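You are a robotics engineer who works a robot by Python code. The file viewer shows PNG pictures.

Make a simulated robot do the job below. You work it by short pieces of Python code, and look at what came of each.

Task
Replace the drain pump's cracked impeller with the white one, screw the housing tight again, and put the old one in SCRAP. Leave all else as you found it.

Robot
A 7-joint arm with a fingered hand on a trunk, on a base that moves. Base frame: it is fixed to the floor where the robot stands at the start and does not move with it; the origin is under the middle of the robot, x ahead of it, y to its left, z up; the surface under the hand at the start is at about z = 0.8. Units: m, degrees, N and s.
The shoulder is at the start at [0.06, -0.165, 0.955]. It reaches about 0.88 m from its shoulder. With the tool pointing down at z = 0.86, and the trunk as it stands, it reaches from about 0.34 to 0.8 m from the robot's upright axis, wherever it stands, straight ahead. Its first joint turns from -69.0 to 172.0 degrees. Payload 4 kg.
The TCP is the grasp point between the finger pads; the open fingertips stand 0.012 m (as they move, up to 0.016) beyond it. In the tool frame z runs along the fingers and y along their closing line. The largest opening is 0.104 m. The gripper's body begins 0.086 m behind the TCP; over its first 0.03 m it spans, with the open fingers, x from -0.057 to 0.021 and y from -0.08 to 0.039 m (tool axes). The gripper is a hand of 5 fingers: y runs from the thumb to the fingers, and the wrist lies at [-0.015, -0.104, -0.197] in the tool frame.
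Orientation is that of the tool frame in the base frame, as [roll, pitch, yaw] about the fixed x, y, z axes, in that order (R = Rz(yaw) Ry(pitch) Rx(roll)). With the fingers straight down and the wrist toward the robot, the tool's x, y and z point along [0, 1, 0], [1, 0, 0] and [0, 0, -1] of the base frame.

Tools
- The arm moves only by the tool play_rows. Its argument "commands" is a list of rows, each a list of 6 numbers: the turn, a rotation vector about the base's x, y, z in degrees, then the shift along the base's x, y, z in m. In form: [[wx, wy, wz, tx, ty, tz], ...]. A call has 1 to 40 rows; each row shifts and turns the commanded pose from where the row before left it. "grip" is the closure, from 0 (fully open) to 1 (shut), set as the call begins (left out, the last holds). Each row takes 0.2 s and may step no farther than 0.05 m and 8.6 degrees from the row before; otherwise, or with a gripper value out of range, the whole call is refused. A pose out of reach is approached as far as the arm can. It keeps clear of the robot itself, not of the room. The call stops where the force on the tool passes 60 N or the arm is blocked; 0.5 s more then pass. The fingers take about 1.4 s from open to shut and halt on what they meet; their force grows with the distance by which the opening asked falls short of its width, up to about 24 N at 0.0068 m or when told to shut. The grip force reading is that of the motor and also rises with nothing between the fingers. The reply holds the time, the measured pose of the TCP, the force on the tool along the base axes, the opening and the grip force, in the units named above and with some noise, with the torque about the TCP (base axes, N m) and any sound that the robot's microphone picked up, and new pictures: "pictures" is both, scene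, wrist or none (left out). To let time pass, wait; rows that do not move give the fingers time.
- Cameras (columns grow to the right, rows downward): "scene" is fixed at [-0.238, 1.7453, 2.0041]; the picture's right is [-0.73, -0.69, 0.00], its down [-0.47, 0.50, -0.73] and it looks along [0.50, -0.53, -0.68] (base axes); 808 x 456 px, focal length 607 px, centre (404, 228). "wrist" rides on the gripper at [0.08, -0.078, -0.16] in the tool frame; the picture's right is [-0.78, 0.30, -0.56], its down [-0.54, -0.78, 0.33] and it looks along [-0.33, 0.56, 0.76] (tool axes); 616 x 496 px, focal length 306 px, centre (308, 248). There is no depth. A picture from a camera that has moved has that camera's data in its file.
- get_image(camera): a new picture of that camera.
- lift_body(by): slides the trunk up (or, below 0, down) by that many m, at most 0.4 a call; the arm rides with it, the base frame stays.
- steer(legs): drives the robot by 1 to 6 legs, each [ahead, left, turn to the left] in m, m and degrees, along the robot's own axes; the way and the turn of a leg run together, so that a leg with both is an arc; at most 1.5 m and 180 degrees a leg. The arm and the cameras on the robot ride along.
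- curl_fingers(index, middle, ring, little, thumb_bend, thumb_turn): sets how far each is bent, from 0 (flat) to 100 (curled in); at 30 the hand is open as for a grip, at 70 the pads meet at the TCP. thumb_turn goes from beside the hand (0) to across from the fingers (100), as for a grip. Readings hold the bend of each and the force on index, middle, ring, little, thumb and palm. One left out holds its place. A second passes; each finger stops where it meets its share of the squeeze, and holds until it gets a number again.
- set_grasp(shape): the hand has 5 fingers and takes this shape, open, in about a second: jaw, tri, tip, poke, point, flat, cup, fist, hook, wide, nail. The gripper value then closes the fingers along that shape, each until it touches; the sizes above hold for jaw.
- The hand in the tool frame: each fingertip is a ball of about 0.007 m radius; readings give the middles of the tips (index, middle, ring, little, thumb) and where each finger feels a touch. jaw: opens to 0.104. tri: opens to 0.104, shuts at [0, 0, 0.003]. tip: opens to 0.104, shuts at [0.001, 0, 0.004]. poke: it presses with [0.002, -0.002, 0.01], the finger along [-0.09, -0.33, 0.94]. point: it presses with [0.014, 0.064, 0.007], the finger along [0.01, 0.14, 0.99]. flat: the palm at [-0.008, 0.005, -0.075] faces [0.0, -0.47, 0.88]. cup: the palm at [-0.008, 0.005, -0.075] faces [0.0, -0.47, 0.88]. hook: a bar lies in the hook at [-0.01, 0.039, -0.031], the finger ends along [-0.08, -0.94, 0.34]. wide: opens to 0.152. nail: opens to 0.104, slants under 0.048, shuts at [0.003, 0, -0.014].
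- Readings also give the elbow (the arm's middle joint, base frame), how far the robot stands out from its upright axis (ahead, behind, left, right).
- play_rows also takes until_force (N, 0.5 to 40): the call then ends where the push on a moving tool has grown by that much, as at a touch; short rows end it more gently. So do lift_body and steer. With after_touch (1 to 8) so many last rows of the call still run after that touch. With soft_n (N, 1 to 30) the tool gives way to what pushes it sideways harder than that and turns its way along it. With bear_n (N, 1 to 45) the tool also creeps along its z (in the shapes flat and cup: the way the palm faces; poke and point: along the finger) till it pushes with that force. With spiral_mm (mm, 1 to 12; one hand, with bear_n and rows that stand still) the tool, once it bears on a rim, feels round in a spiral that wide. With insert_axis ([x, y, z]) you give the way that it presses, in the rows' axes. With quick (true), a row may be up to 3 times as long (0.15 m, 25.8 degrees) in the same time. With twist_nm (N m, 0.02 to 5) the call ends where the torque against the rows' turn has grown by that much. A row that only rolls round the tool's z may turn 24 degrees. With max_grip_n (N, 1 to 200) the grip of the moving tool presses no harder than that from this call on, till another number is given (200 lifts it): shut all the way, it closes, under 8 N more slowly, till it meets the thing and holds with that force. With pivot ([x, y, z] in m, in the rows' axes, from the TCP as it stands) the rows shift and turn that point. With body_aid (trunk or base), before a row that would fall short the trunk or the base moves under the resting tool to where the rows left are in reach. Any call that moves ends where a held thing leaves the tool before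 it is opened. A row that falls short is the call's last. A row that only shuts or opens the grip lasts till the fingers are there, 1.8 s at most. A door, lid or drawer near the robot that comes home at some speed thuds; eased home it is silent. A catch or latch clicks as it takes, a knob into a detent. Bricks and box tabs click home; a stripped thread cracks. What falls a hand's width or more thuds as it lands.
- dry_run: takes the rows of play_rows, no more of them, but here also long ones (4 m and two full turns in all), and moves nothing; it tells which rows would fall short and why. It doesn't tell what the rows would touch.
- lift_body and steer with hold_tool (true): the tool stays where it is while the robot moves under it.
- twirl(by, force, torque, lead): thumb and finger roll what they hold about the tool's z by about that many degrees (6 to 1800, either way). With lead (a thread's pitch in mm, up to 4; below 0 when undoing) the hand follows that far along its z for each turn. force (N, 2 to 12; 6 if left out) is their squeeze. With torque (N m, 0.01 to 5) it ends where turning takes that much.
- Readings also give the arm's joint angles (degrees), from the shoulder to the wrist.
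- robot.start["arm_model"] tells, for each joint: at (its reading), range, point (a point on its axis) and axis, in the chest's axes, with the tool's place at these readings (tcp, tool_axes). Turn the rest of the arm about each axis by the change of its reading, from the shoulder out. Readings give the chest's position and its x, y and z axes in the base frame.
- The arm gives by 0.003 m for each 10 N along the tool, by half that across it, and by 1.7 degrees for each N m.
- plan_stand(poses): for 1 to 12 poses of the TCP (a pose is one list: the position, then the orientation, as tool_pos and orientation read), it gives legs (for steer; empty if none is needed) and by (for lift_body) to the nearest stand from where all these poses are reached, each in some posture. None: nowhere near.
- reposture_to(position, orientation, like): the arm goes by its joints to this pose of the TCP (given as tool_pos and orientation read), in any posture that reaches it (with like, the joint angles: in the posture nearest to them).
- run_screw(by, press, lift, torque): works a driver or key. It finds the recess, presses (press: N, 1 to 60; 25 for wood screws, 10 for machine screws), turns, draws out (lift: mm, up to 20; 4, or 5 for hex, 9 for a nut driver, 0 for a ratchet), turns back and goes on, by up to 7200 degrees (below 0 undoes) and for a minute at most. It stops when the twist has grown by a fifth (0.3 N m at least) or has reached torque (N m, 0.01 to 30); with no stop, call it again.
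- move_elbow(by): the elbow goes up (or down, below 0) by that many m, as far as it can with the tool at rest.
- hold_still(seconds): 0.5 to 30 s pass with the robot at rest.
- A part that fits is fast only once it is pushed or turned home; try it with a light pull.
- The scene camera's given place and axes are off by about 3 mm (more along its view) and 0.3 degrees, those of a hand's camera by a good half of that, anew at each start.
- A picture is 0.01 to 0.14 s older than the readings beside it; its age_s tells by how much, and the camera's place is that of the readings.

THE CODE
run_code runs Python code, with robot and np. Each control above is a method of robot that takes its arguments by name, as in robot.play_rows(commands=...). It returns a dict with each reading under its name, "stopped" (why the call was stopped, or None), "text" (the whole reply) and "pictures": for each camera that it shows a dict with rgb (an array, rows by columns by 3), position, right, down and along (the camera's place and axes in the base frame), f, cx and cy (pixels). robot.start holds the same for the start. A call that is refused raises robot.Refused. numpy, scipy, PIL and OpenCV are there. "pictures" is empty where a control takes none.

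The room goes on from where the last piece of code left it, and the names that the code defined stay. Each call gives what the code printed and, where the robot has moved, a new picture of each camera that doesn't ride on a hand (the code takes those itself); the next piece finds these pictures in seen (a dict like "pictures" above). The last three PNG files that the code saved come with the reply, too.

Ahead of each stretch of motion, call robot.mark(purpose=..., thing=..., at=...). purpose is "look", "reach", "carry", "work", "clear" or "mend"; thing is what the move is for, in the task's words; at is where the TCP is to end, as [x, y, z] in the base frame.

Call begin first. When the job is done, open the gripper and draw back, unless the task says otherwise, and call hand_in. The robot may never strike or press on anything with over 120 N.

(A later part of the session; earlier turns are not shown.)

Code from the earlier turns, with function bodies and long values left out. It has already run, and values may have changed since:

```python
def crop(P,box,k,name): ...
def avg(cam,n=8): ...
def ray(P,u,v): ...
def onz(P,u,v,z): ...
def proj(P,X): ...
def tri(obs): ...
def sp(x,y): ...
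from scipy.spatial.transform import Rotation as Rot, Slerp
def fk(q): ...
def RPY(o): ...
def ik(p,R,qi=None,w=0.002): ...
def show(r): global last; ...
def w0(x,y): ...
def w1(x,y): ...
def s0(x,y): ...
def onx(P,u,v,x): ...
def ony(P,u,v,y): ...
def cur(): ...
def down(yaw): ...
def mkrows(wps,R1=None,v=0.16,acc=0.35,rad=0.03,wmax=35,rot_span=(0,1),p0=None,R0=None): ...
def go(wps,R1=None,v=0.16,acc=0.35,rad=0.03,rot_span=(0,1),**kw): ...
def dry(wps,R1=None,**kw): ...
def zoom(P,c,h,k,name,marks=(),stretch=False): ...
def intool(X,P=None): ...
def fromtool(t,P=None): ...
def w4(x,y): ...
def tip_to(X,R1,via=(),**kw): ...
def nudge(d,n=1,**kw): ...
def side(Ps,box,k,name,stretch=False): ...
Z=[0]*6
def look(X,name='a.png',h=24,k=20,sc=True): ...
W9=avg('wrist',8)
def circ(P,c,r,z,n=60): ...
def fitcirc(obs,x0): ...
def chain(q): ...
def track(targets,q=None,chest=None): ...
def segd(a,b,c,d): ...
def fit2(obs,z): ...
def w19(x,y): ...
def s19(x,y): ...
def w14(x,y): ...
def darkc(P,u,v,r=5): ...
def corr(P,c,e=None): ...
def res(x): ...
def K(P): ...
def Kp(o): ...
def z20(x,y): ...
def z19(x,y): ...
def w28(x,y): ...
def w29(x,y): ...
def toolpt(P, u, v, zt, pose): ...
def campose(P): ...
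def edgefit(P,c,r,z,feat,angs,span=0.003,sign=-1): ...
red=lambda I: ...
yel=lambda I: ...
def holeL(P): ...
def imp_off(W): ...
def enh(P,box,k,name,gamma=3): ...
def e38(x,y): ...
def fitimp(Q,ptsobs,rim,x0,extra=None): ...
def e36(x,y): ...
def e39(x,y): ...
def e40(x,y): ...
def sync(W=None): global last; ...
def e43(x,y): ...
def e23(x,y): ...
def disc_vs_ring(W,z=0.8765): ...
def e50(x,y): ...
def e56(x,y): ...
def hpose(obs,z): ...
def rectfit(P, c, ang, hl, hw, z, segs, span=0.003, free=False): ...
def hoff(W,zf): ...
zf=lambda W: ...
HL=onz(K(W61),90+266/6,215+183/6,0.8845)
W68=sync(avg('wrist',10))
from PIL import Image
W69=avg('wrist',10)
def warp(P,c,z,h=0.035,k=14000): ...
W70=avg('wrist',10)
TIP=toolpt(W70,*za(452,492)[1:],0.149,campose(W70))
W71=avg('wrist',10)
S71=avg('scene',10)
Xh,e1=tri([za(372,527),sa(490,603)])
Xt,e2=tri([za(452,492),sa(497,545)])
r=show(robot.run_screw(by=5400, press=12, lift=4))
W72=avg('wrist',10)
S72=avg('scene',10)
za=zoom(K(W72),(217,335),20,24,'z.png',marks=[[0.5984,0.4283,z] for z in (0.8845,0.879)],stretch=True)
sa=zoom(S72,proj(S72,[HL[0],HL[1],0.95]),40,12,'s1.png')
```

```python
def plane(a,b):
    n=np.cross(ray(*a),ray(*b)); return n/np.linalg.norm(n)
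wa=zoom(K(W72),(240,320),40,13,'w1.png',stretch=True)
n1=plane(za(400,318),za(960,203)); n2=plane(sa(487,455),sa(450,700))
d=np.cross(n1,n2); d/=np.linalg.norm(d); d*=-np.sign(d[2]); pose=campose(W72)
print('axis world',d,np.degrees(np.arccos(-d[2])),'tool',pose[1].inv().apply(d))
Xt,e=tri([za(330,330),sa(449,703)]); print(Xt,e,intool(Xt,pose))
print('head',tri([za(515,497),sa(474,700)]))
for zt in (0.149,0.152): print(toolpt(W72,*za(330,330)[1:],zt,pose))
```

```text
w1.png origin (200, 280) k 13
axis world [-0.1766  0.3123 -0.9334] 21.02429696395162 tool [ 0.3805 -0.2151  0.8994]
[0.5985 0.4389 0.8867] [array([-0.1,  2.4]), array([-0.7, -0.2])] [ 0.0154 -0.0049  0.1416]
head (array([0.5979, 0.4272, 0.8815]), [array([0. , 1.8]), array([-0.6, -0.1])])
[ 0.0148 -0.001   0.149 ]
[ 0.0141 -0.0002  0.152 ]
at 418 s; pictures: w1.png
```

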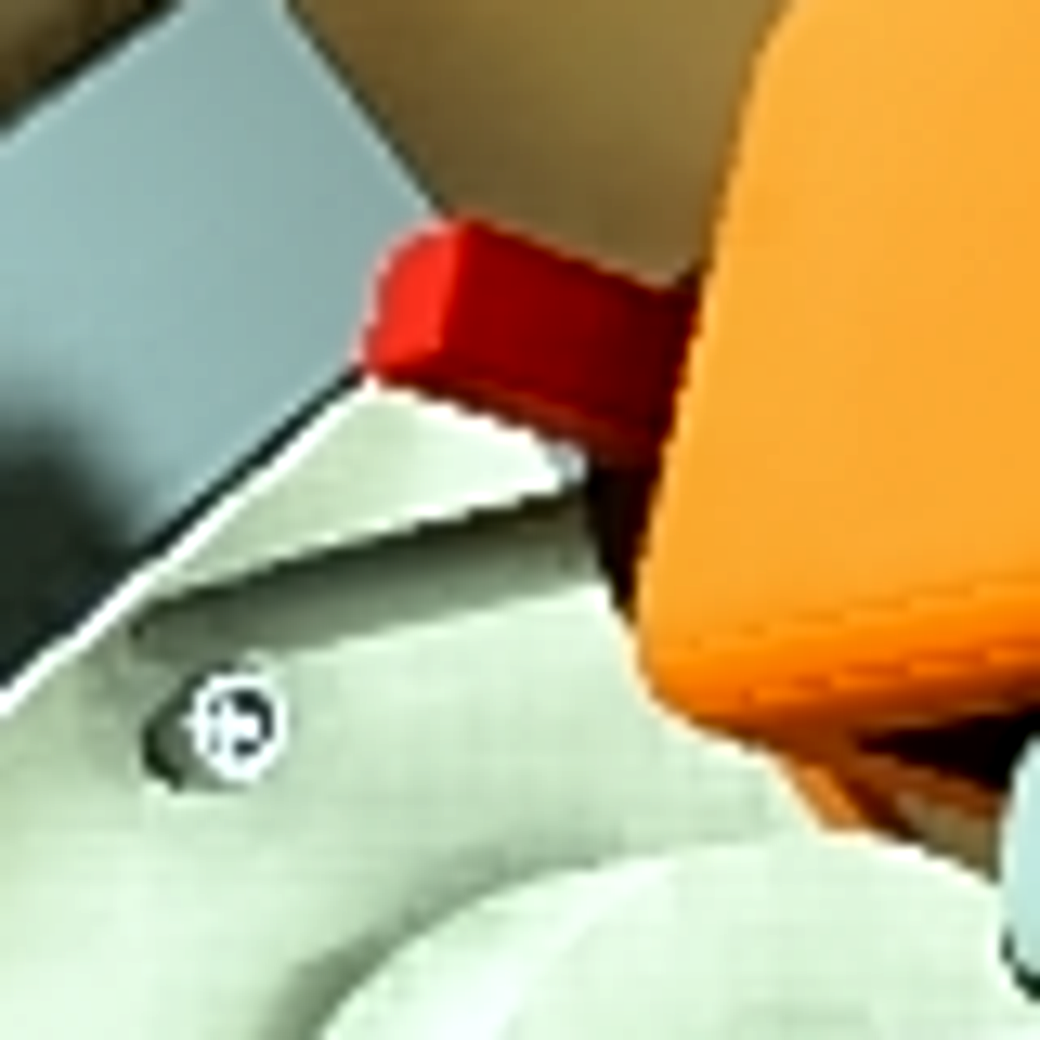

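```python
def drvpose(W,tip,bar,edge,zt,Lb=0.1055,out=None):
    pose=campose(W); t=toolpt(W,*tip,zt,pose); ax=np.array([0,0,1.])
    for it in range(6):
        # twist from the body's lower front edge
        a=toolpt(W,*edge[0],zt-0.118,pose); b=toolpt(W,*edge[1],zt-0.118,pose); e=(a-b)/np.linalg.norm(a-b)
        n=np.cross(e,ax); n/=np.linalg.norm(n); n*=np.sign(n[0])
        zb=zt-Lb*ax[2]+(out or 0.03)*n[2]
        B=toolpt(W,*bar,zb,pose)
        if out is None: return t,B,n,np.degrees(np.arctan2(n[1],n[0]))
        c=B-out*n; ax=(t-c)/np.linalg.norm(t-c)
    return t,ax,np.degrees(np.arctan2(n[1],n[0])),t-ax*t[2]/ax[2]
px0=lambda x,y:(200+x/9,250+y/9); px2=lambda x,y:(200+x/13,280+y/13)
t0=tuple(proj(K(W68),fromtool([0.0045,-0.0011,0.171],campose(W68))))
a=drvpose(W68,t0,px0(220,482),(px0(460,345),px0(318,665)),0.171); print(a, (a[1]-a[0])@a[2])
o=(a[1]-a[0])@a[2]
print('W68',drvpose(W68,t0,px0(220,482),(px0(460,345),px0(318,665)),0.171,out=o))
print('W69',drvpose(W69,(216,336),px0(318,600),(px0(520,400),px0(512,800)),0.150,out=o))
for zt in (0.148,0.150,0.153):
    d=drvpose(W72,za(330,330)[1:],px2(415,300),(px2(765,60),px2(637,610)),zt,out=o); print('W72',d,campose(W72)[1].apply(d[1]))
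print('hole',onz(*za(400,545),0.876),'head',onz(*za(515,497),0.8845))
```

```text
(array([ 0.0045, -0.0011,  0.171 ]), array([ 0.0328, -0.001 ,  0.0655]), array([ 0.9997, -0.0225,  0.    ]), np.float64(-1.2902505387743983)) 0.028280511460137006
W68 (array([ 0.0045, -0.0011,  0.171 ]), array([-0.0002, -0.0069,  1.    ]), np.float64(-1.2902505387743983), array([0.0045, 0.0001, 0.    ]))
W69 (array([ 0.0065, -0.0047,  0.15  ]), array([ 0.0522, -0.0274,  0.9983]), np.float64(-23.822935572216647), array([-0.0013, -0.0006,  0.    ]))
W72 (array([ 0.015 , -0.0013,  0.148 ]), array([ 0.0831, -0.0001,  0.9965]), np.float64(-11.389507742526442), array([ 0.0027, -0.0013,  0.    ])) [ 0.0345  0.0037 -0.9994]
W72 (array([ 0.0146, -0.0008,  0.15  ]), array([ 0.0835, -0.002 ,  0.9965]), np.float64(-11.389507742526424), array([ 0.002 , -0.0004,  0.    ])) [ 0.0326  0.0041 -0.9995]
W72 (array([0.0139, 0.    , 0.153 ]), array([ 0.0841, -0.005 ,  0.9964]), np.float64(-11.389507742526439), array([0.001 , 0.0008, 0.    ])) [ 0.0296  0.0048 -0.9995]
hole [0.5971 0.4298 0.876 ] head [0.5986 0.429  0.8845]
at 418 s; pictures: none, as the robot has not moved
```

```python
sync(W72); p,R=cur()
TIP=np.array([0.0146,-0.0008,0.150]); DAX=np.array([0.0835,-0.002,0.9965])
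a=R.apply(DAX); w=np.cross(a,[0,0,-1.]); R1=Rot.from_rotvec(w)*R
print(R1.as_euler('xyz',degrees=True), R1.apply(DAX))
t0=fromtool(TIP); print(t0)
aim=np.array([0.5981,0.4293,0.8900])
robot.mark(purpose='mend',thing='left housing screw',at=list(aim-R1.apply(TIP)))
# rows about the tip
rows=[[0,0,0,0,0.0005,0.004],[0,0,0,0,0.0005,0.006],[0,0,0,0,0,0.004]]
d=aim-(t0+[0,0.001,0.014]); wv=np.degrees(w)
rows+=[[*(wv/3),d[0]/3,d[1]/3,0]]*3+[[0,0,0,0,0,d[2]],Z]
r=show(robot.play_rows(commands=rows,pivot=list(R.apply(TIP))))
W73=avg('wrist',10); S73=avg('scene',10)
print(campose(W73)[0], fromtool(TIP,campose(W73)))
za=zoom(K(W73),(213,330),20,24,'z.png',marks=[[0.5986,0.429,0.8845],fromtool(TIP,campose(W73))],stretch=True)
sa=zoom(S73,proj(S73,[HL[0],HL[1],0.90]),20,24,'s1.png')
```

```text
[179.8847   4.7898  88.8031] [ 0.  0. -1.]
[0.6028 0.4373 0.8786]
time_s: 419.6 | stopped: None | tool_pos: [0.5986, 0.4268, 1.0412] | orientation: [179.6, 5.0, 88.7] | contact_force: [0.3, 0.7, -3.3] | torque: [0.0, 0.02, 0.01] | grip_width: 0.0336 | grasp_force: 23.7 | finger forces: [12.8, 8.3, 3.0, 0.0, 23.7, 2.3] | joint angles: [112.7, 11.1, -91.5, 90.3, -105.5, 90.4, -102.1]
  >> touch: [[0.0056, 0.0203, 0.0041], [-0.0116, 0.0244, 0.0052], [-0.0225, 0.0159, -0.0012], -, [-0.0024, -0.0211, 0.0018]]
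  >> joints allow a turn about the tool's z of: [90.0, -60.0]
[0.5989 0.4275 1.0414] [0.5991 0.4289 0.8907]
z.png origin (193, 310) k 24
s1.png origin (480, 130) k 24
at 420 s; pictures: scene, z.png, s1.png
```

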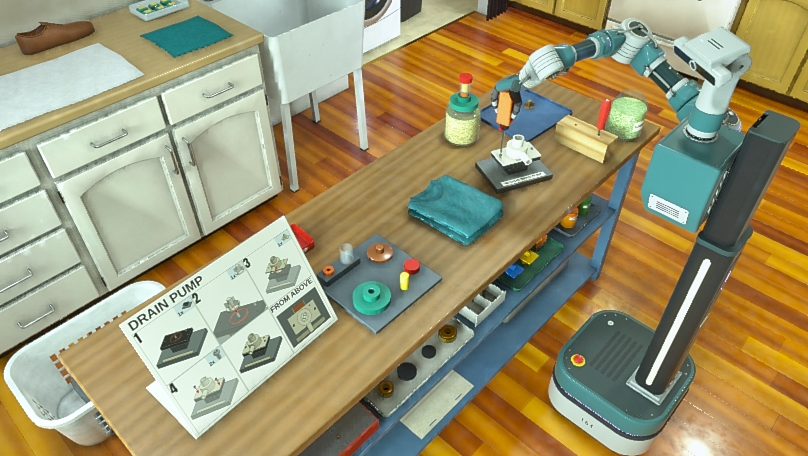

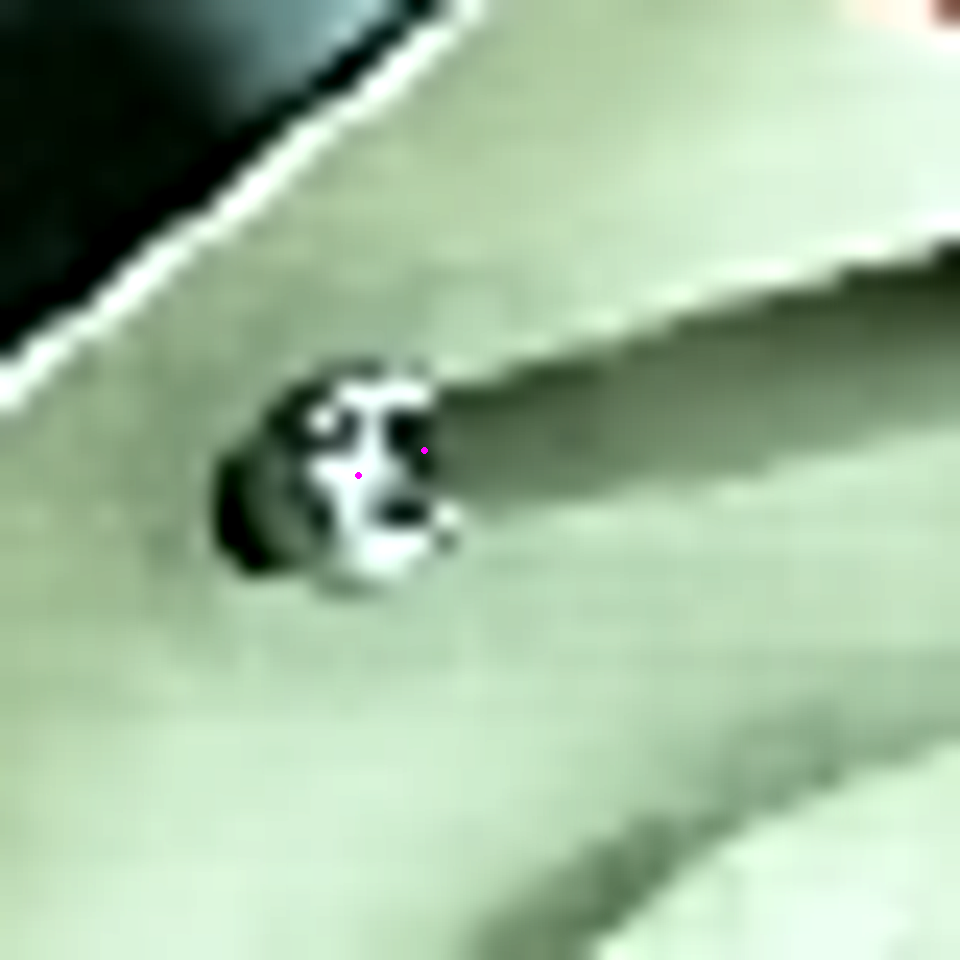

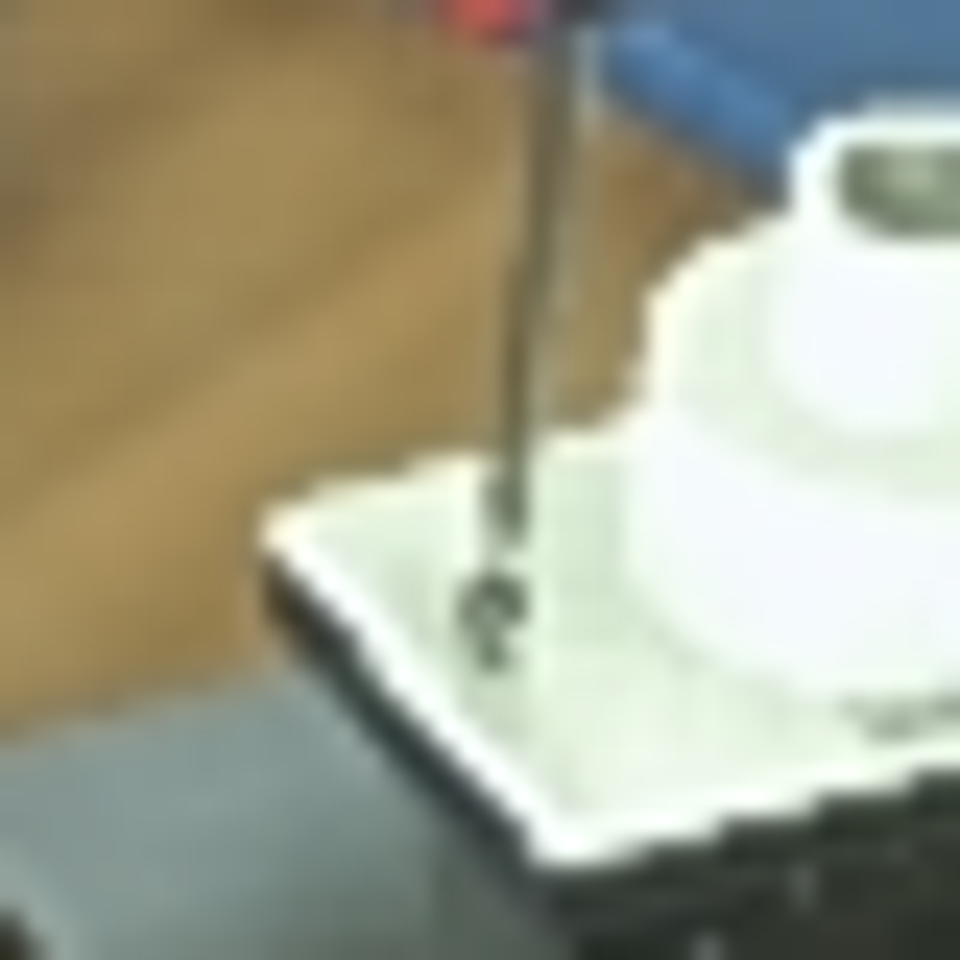

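```python
robot.mark(purpose='work',thing='left housing screw',at=[0.5986,0.4268,1.031])
r=show(robot.play_rows(commands=[[0,0,0,0,0,-0.0015]]*9,until_force=3))
W74=avg('wrist',10); S74=avg('scene',10)
print(campose(W74)[0], fromtool(TIP,campose(W74)))
za=zoom(K(W74),(213,330),20,24,'z.png',marks=[[0.5986,0.429,0.8845],fromtool(TIP,campose(W74))],stretch=True)
sa=zoom(S74,proj(S74,[HL[0],HL[1],0.90]),20,24,'s1.png')
```

```text
time_s: 421.4 | stopped: stopped in row 7: the force on the tool changed by as much as was asked; the commanded pose now lies on the row's line, as far along as the tool got | tool_pos: [0.5981, 0.4265, 1.0347] | orientation: [179.6, 5.1, 88.8] | contact_force: [0.1, 0.0, -0.8] | torque: [0.06, 0.02, -0.01] | grip_width: 0.0336 | grasp_force: 24.1 | finger forces: [12.6, 8.4, 3.1, 0.1, 23.9, 2.5] | joint angles: [112.2, 11.2, -91.9, 90.5, -105.9, 90.0, -101.9]
  >> touch: [[0.0053, 0.0195, 0.0044], [-0.0118, 0.0244, 0.0055], [-0.0221, 0.0153, -0.0013], -, [-0.0025, -0.0209, 0.0023]]
  >> joints allow a turn about the tool's z of: [90.0, -60.0]
  >> stopped in row 7: the force on the tool changed by as much as was asked; the commanded pose now lies on the row's line, as far along as the tool got
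[0.6006 0.428  1.0346] [0.6007 0.4295 0.8839]
z.png origin (193, 310) k 24
s1.png origin (480, 130) k 24
at 421 s; pictures: scene, z.png, s1.png
```

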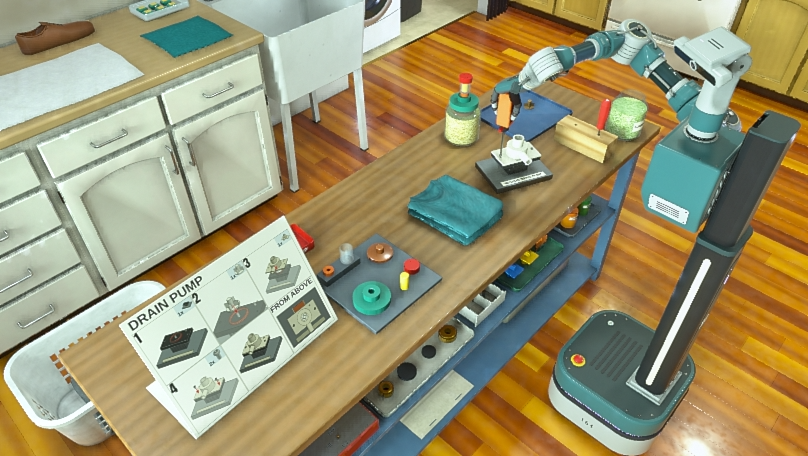

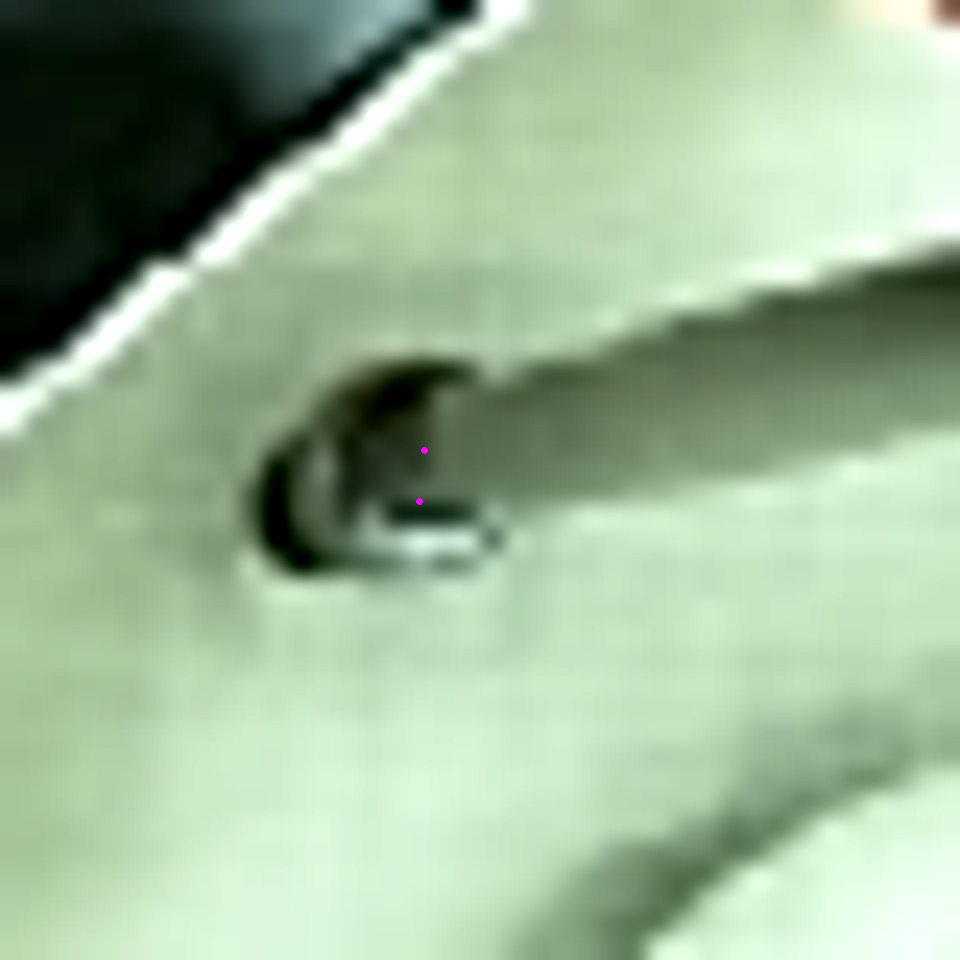

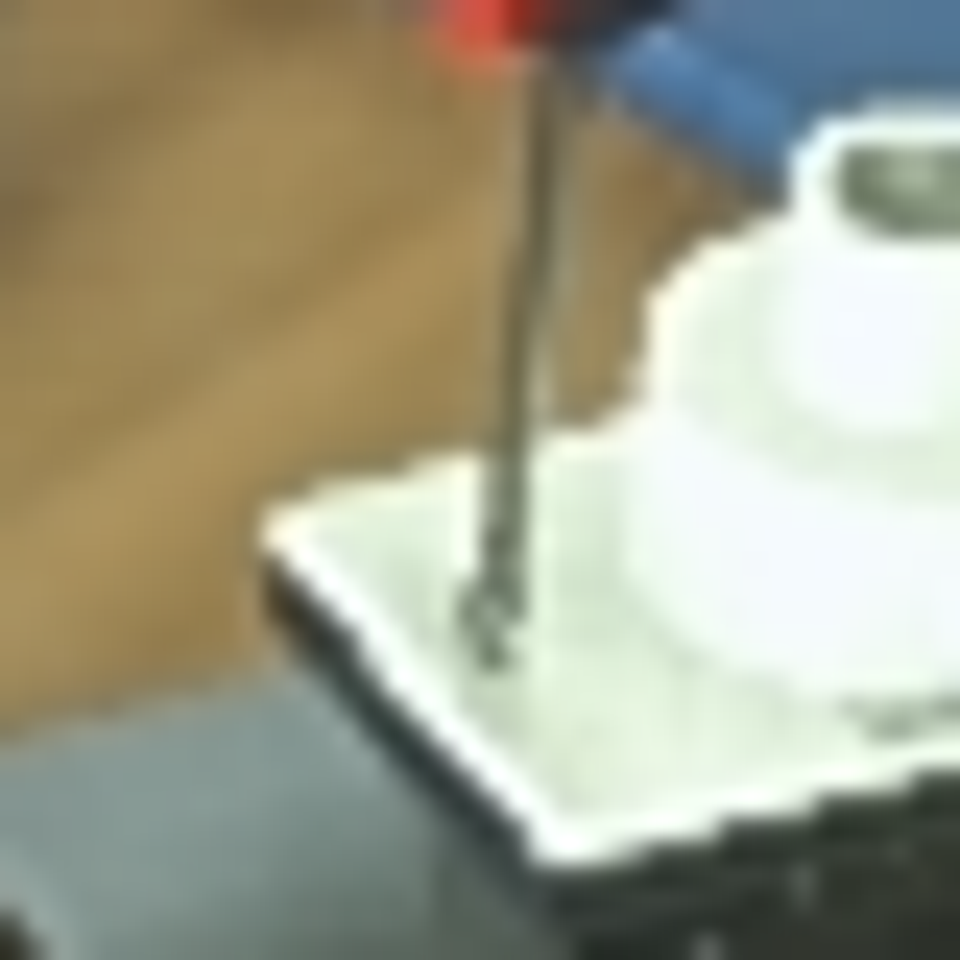

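```python
r=show(robot.play_rows(commands=[Z]*10,bear_n=10,insert_axis=[0,0,-1]))
W75=avg('wrist',6); S75=avg('scene',6)
print(campose(W75)[0], fromtool(TIP,campose(W75)))
za=zoom(K(W75),(213,330),20,24,'z.png',marks=[[0.5986,0.429,0.8845],fromtool(TIP,campose(W75))],stretch=True)
Image.fromarray(W75['rgb'][200:480,130:410]).resize((1120,1120),Image.BICUBIC).save('w.png')
```

```text
time_s: 423.6 | stopped: None | tool_pos: [0.5981, 0.4275, 1.0328] | orientation: [179.5, 4.8, 88.8] | contact_force: [0.0, -0.1, 5.8] | torque: [-0.01, 0.02, 0.0] | grip_width: 0.0335 | grasp_force: 23.7 | finger forces: [12.4, 8.5, 3.4, 0.0, 24.7, 3.5] | joint angles: [112.0, 11.1, -92.0, 90.6, -106.3, 89.8, -101.7]
  >> mean force: [-0.26, -0.18, 5.31]
  >> touch: [[0.0048, 0.0205, 0.0043], [-0.0124, 0.0234, 0.0057], [-0.0216, 0.0156, -0.0009], -, [-0.0021, -0.0203, 0.0018]]
  >> joints allow a turn about the tool's z of: [90.0, -60.0]
[0.5992 0.4269 1.0334] [0.6    0.4286 0.8827]
z.png origin (193, 310) k 24
at 425 s; pictures: scene, z.png, w.png
```

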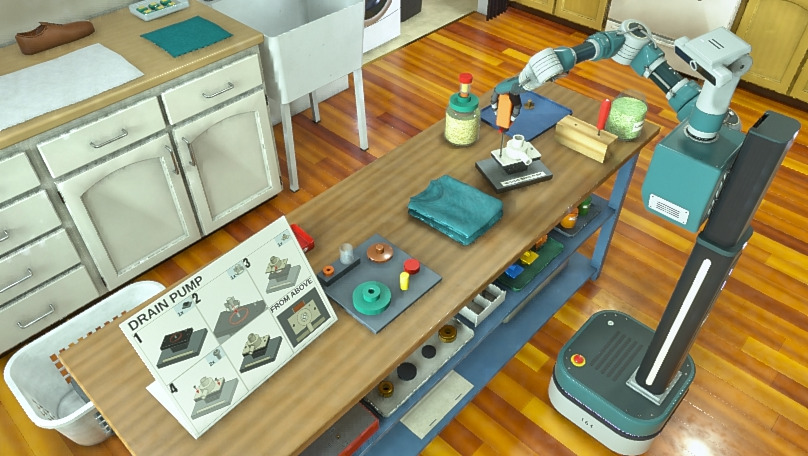

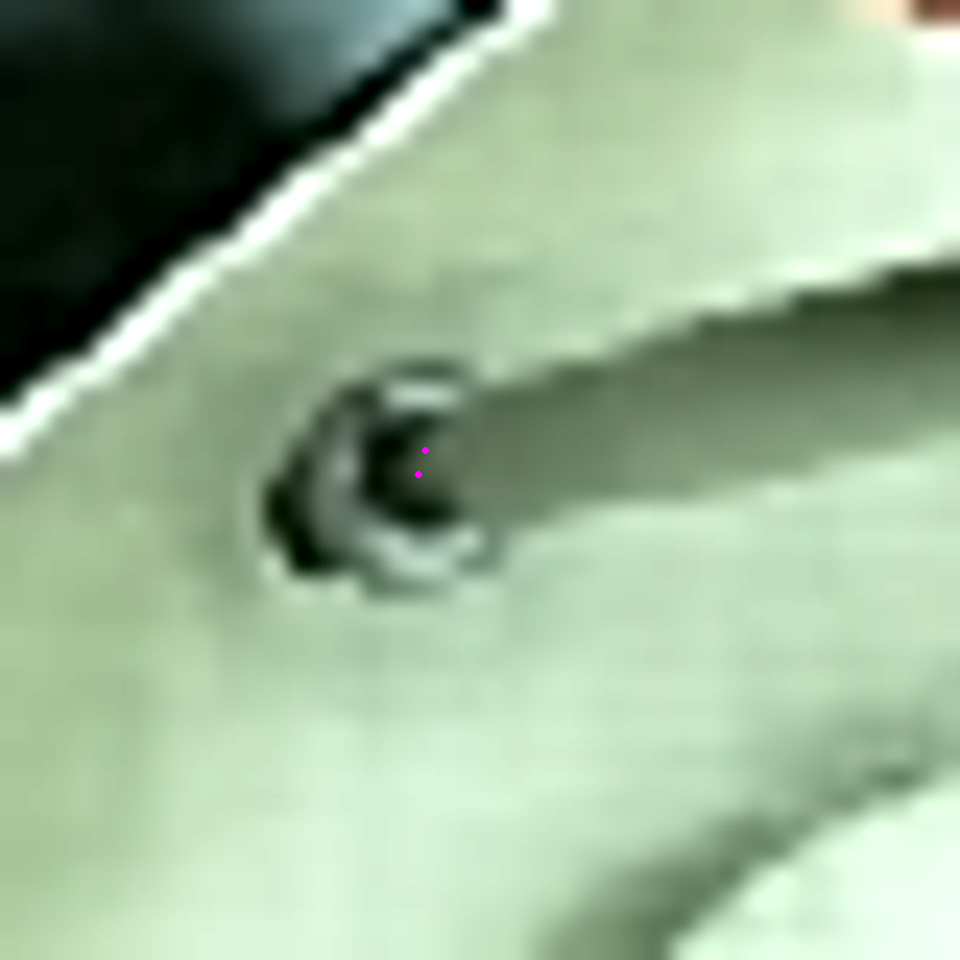

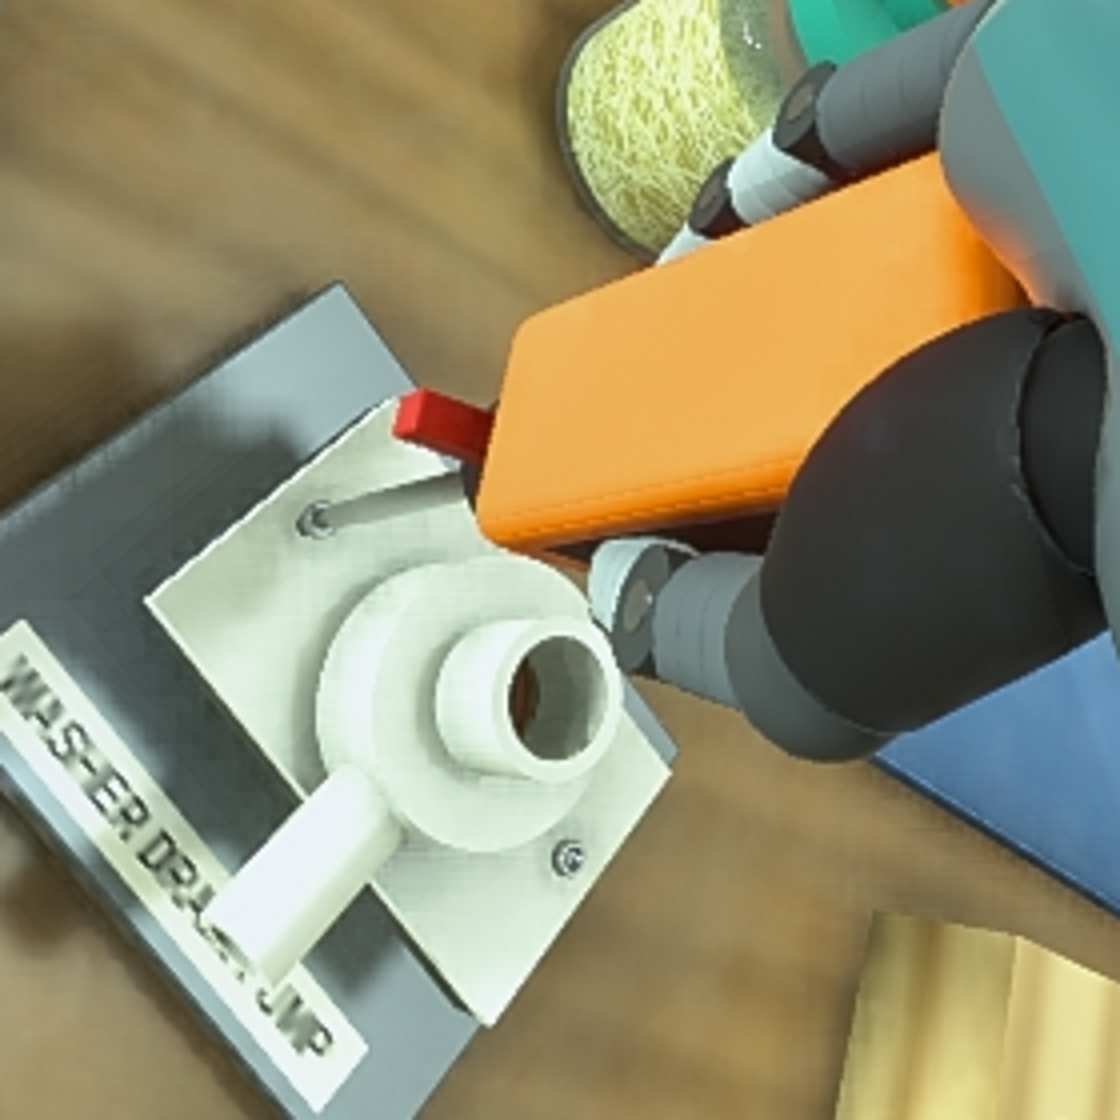

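```python
r=show(robot.play_rows(commands=[Z]*20,bear_n=12,insert_axis=[0,0,-1],pictures='wrist'))
W76=r['pictures']['wrist']
print(campose(W76)[0], fromtool(TIP,campose(W76)))
za=zoom(K(W76),(213,330),20,24,'z.png',marks=[[0.5986,0.429,0.8845],[0.5986,0.429,0.879]],stretch=True)
Image.fromarray(W76['rgb'][200:480,130:410]).resize((1120,1120),Image.BICUBIC).save('w.png')
```

```text
time_s: 433.3 | stopped: None | tool_pos: [0.5982, 0.4268, 1.0287] | orientation: [179.4, 4.8, 89.0] | contact_force: [-0.6, 0.4, 8.1] | torque: [0.11, -0.02, 0.14] | grip_width: 0.0337 | grasp_force: 24.2 | finger forces: [12.6, 9.4, 4.0, 0.1, 24.9, 5.1] | joint angles: [111.6, 11.3, -92.3, 91.1, -106.7, 89.3, -101.3]
  >> mean force: [0.26, 0.05, 8.12]
  >> touch: [[0.0046, 0.0207, 0.0032], [-0.0119, 0.024, 0.0046], [-0.0268, 0.0258, -0.0666], -, [-0.0027, -0.0208, 0.0009]]
  >> joints allow a turn about the tool's z of: [90.0, -60.0]
[0.5989 0.4268 1.0287] [0.5995 0.4289 0.878 ]
z.png origin (193, 310) k 24
at 433 s; pictures: scene, z.png, w.png
```

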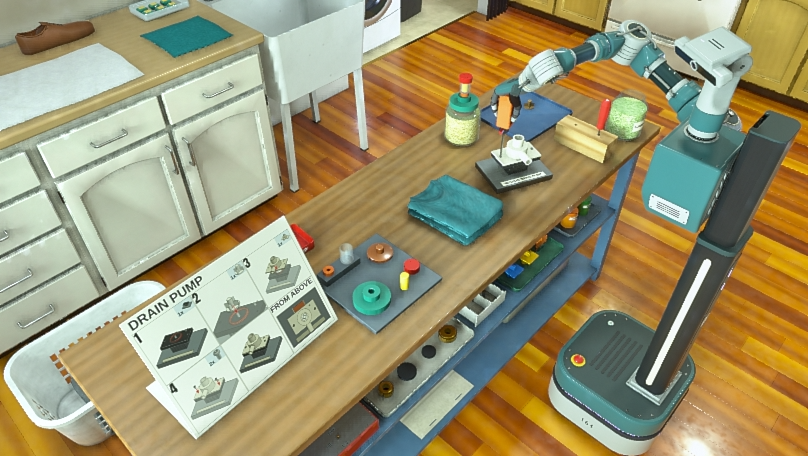

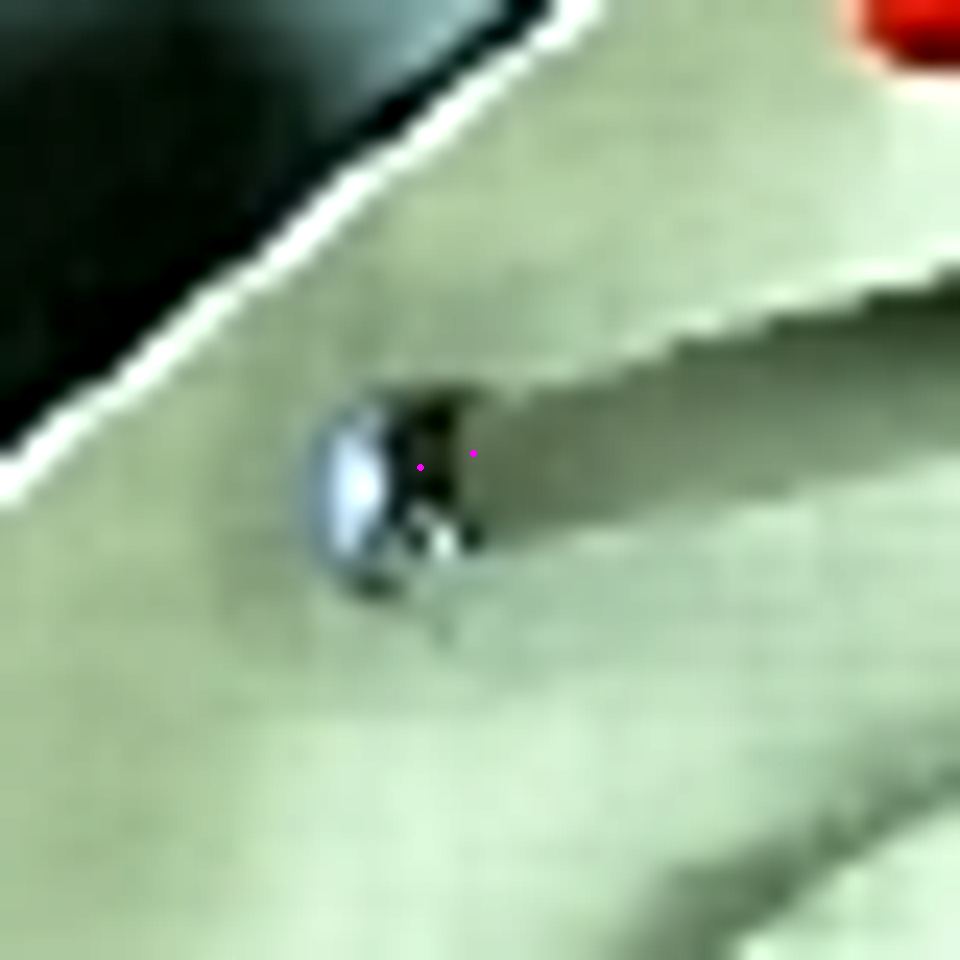

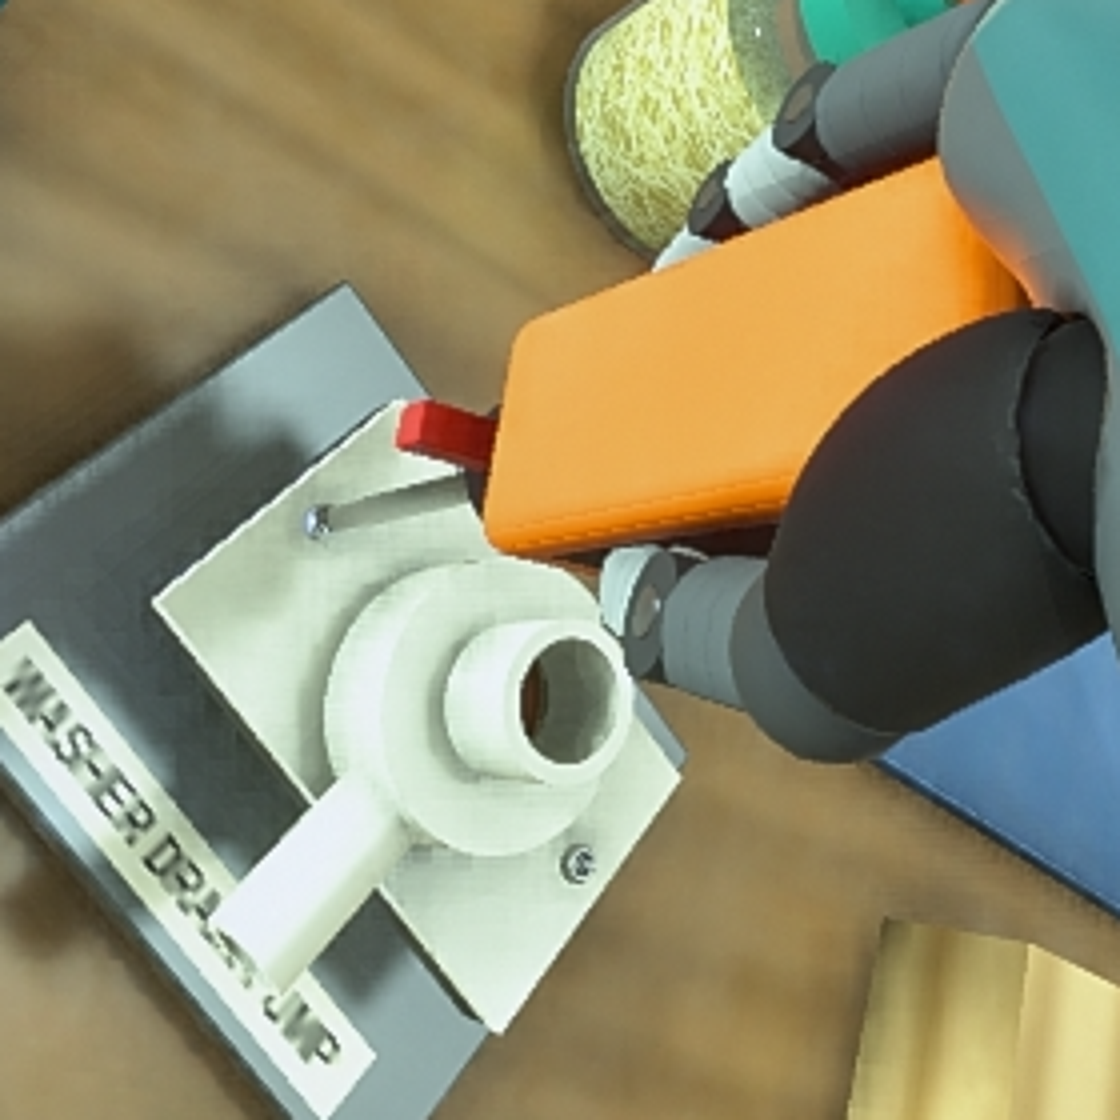

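```python
for i in range(3):
    r=show(robot.play_rows(commands=[Z]*5,bear_n=13,insert_axis=[0,0,-1],pictures='wrist'))
    za=zoom(K(r['pictures']['wrist']),(213,330),12,20,f'z{i}.png',stretch=True)
Image.fromarray(np.hstack([np.array(Image.open(f'z{i}.png')) for i in range(3)])).save('z.png')
W77=r['pictures']['wrist']
Image.fromarray(W77['rgb'][200:480,130:410]).resize((1120,1120),Image.BICUBIC).save('w.png')
```

```text
time_s: 436.8 | stopped: None | tool_pos: [0.5978, 0.4267, 1.0285] | orientation: [179.4, 4.8, 89.0] | contact_force: [0.5, 0.2, 8.7] | torque: [0.1, -0.03, 0.17] | grip_width: 0.0335 | grasp_force: 23.3 | finger forces: [12.7, 9.7, 3.9, 0.1, 26.4, 6.4] | joint angles: [111.6, 11.3, -92.4, 91.2, -106.8, 89.4, -101.2]
  >> mean force: [0.55, 0.44, 9.68]
  >> touch: [[0.0053, 0.0184, 0.0037], [-0.0127, 0.0246, 0.0051], [-0.0268, 0.0251, -0.0667], -, [-0.005, -0.0219, 0.0018]]
  >> joints allow a turn about the tool's z of: [90.0, -60.0]
z0.png origin (201, 318) k 20
time_s: 438.6 | stopped: None | tool_pos: [0.5977, 0.4263, 1.0282] | orientation: [179.4, 5.0, 88.9] | contact_force: [1.1, -0.1, 9.1] | torque: [0.02, -0.01, 0.16] | grip_width: 0.0332 | grasp_force: 24.5 | finger forces: [12.3, 9.8, 3.9, 0.0, 27.2, 5.6] | joint angles: [111.6, 11.3, -92.4, 91.1, -106.7, 89.4, -101.3]
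  >> mean force: [0.23, 0.28, 9.62]
  >> touch: [[0.0048, 0.019, 0.0038], [-0.0122, 0.0246, 0.0049], [-0.0274, 0.0248, -0.0674], -, [-0.006, -0.0216, 0.0023]]
  >> joints allow a turn about the tool's z of: [90.0, -60.0]
z1.png origin (201, 318) k 20
time_s: 440.3 | stopped: None | tool_pos: [0.5985, 0.4265, 1.0278] | orientation: [179.5, 5.1, 88.9] | contact_force: [-0.2, -0.8, 9.4] | torque: [-0.06, 0.09, 0.13] | grip_width: 0.033 | grasp_force: 24.1 | finger forces: [12.4, 9.6, 3.5, 0.1, 27.1, 4.6] | joint angles: [111.6, 11.2, -92.4, 91.0, -106.7, 89.5, -101.4]
  >> mean force: [0.03, -0.18, 9.47]
  >> touch: [[0.0044, 0.0185, 0.0035], [-0.0118, 0.0236, 0.0052], [-0.0267, 0.0246, -0.0677], -, [-0.0057, -0.023, 0.0021]]
  >> joints allow a turn about the tool's z of: [90.0, -60.0]
z2.png origin (201, 318) k 20
at 440 s; pictures: scene, z2.png, z.png, w.png
```

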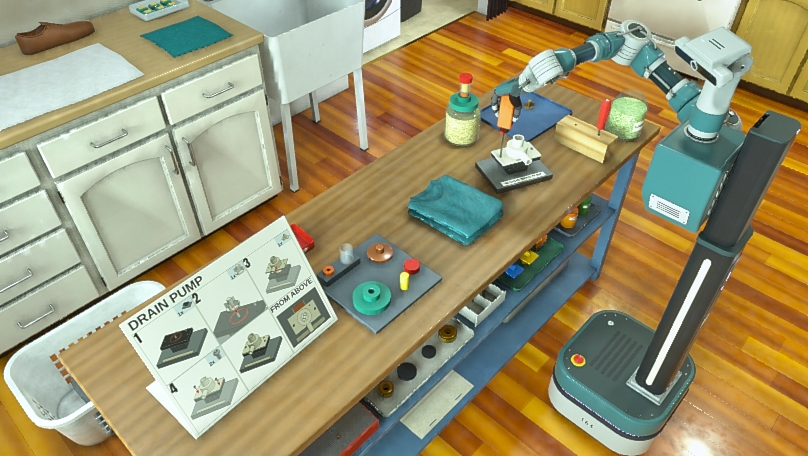

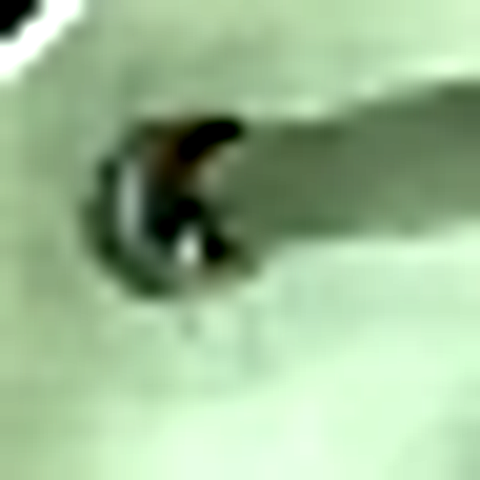

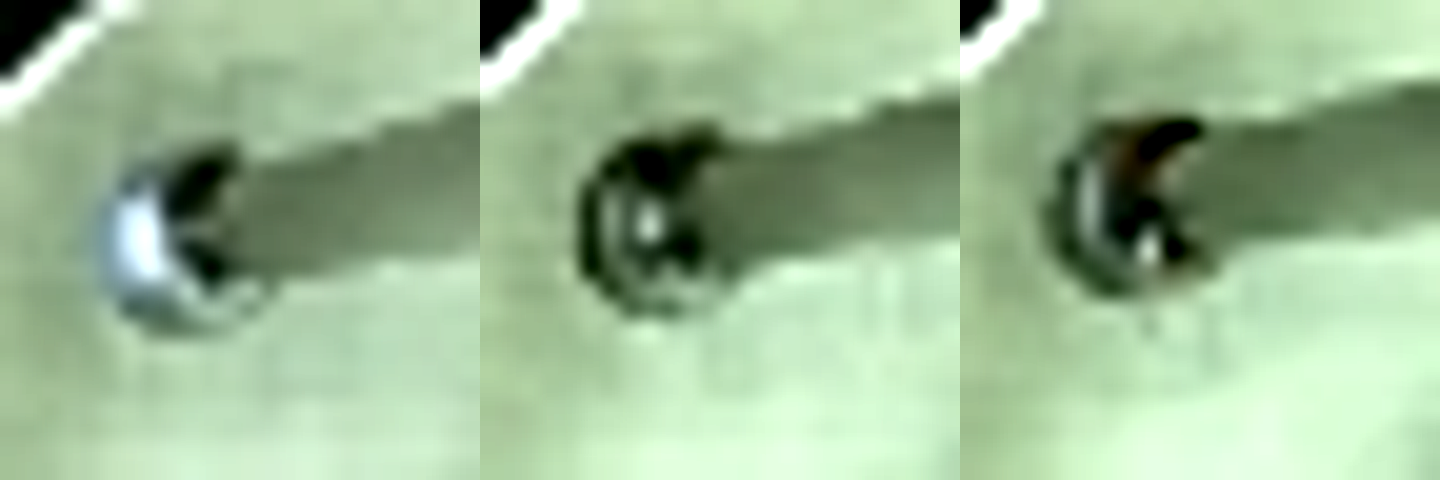

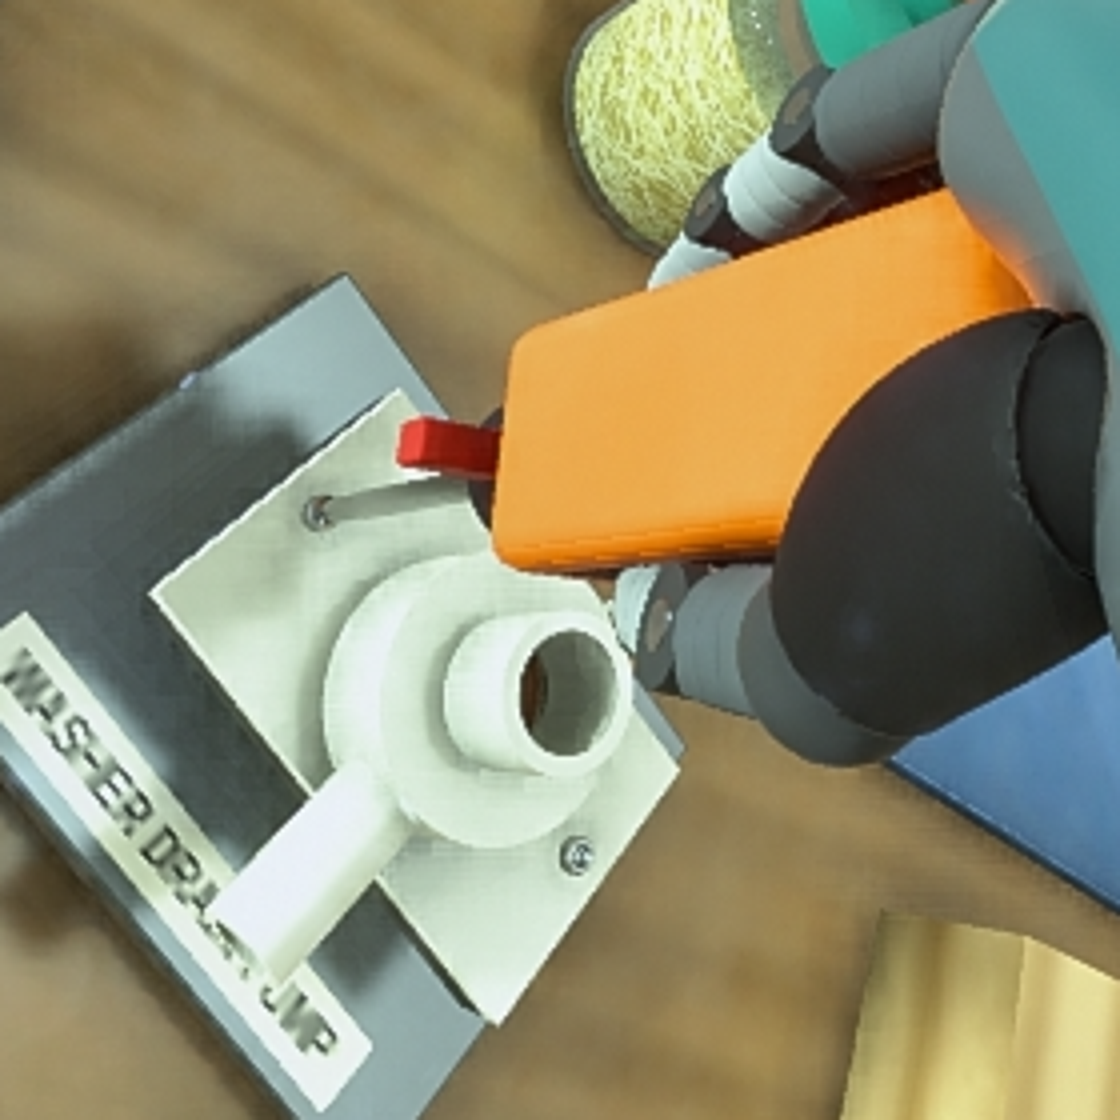

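```python
robot.mark(purpose='carry',thing='screwdriver',at=[0.598,0.4265,1.075])
r=show(robot.play_rows(commands=[[0,0,0,0,0,d] for d in (0.002,0.004,0.008,0.012,0.012,0.008)]))
W78=avg('wrist',12); S78=avg('scene',10)
print(campose(W78)[0])
for n in ('W8','W9','W10'): print(n,K(globals()[n])['position'])
print(K(W78)['position'])
ims=[warp(K(P),(0.575,0.378),0.876,0.075,4300) for P in (W9,W70,W78)]
Image.fromarray(np.hstack(ims)).save('cmp.png')
wa=zoom(K(W78),(240,320),40,13,'w1.png',stretch=True)
```

```text
time_s: 442.0 | stopped: None | tool_pos: [0.5987, 0.4261, 1.0698] | orientation: [179.7, 4.9, 88.9] | contact_force: [-0.4, -0.5, -2.7] | torque: [0.06, 0.02, 0.0] | grip_width: 0.033 | grasp_force: 23.8 | finger forces: [12.4, 8.7, 3.4, 0.1, 22.6, 0.2] | joint angles: [114.9, 10.5, -89.9, 87.6, -103.4, 91.9, -104.8]
  >> touch: [[0.005, 0.0186, 0.0042], [-0.0114, 0.0224, 0.005], [-0.0235, 0.0146, -0.0009], -, [-0.005, -0.0223, 0.002]]
  >> joints allow a turn about the tool's z of: [80.0, -50.0]
[0.5988 0.4281 1.0692]
W8 [0.4763 0.4205 1.2187]
W9 [0.5206 0.5085 1.2181]
W10 [0.5217 0.5078 1.2125]
[0.5203 0.5272 1.2226]
w1.png origin (200, 280) k 13
at 442 s; pictures: scene, cmp.png, w1.png
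```

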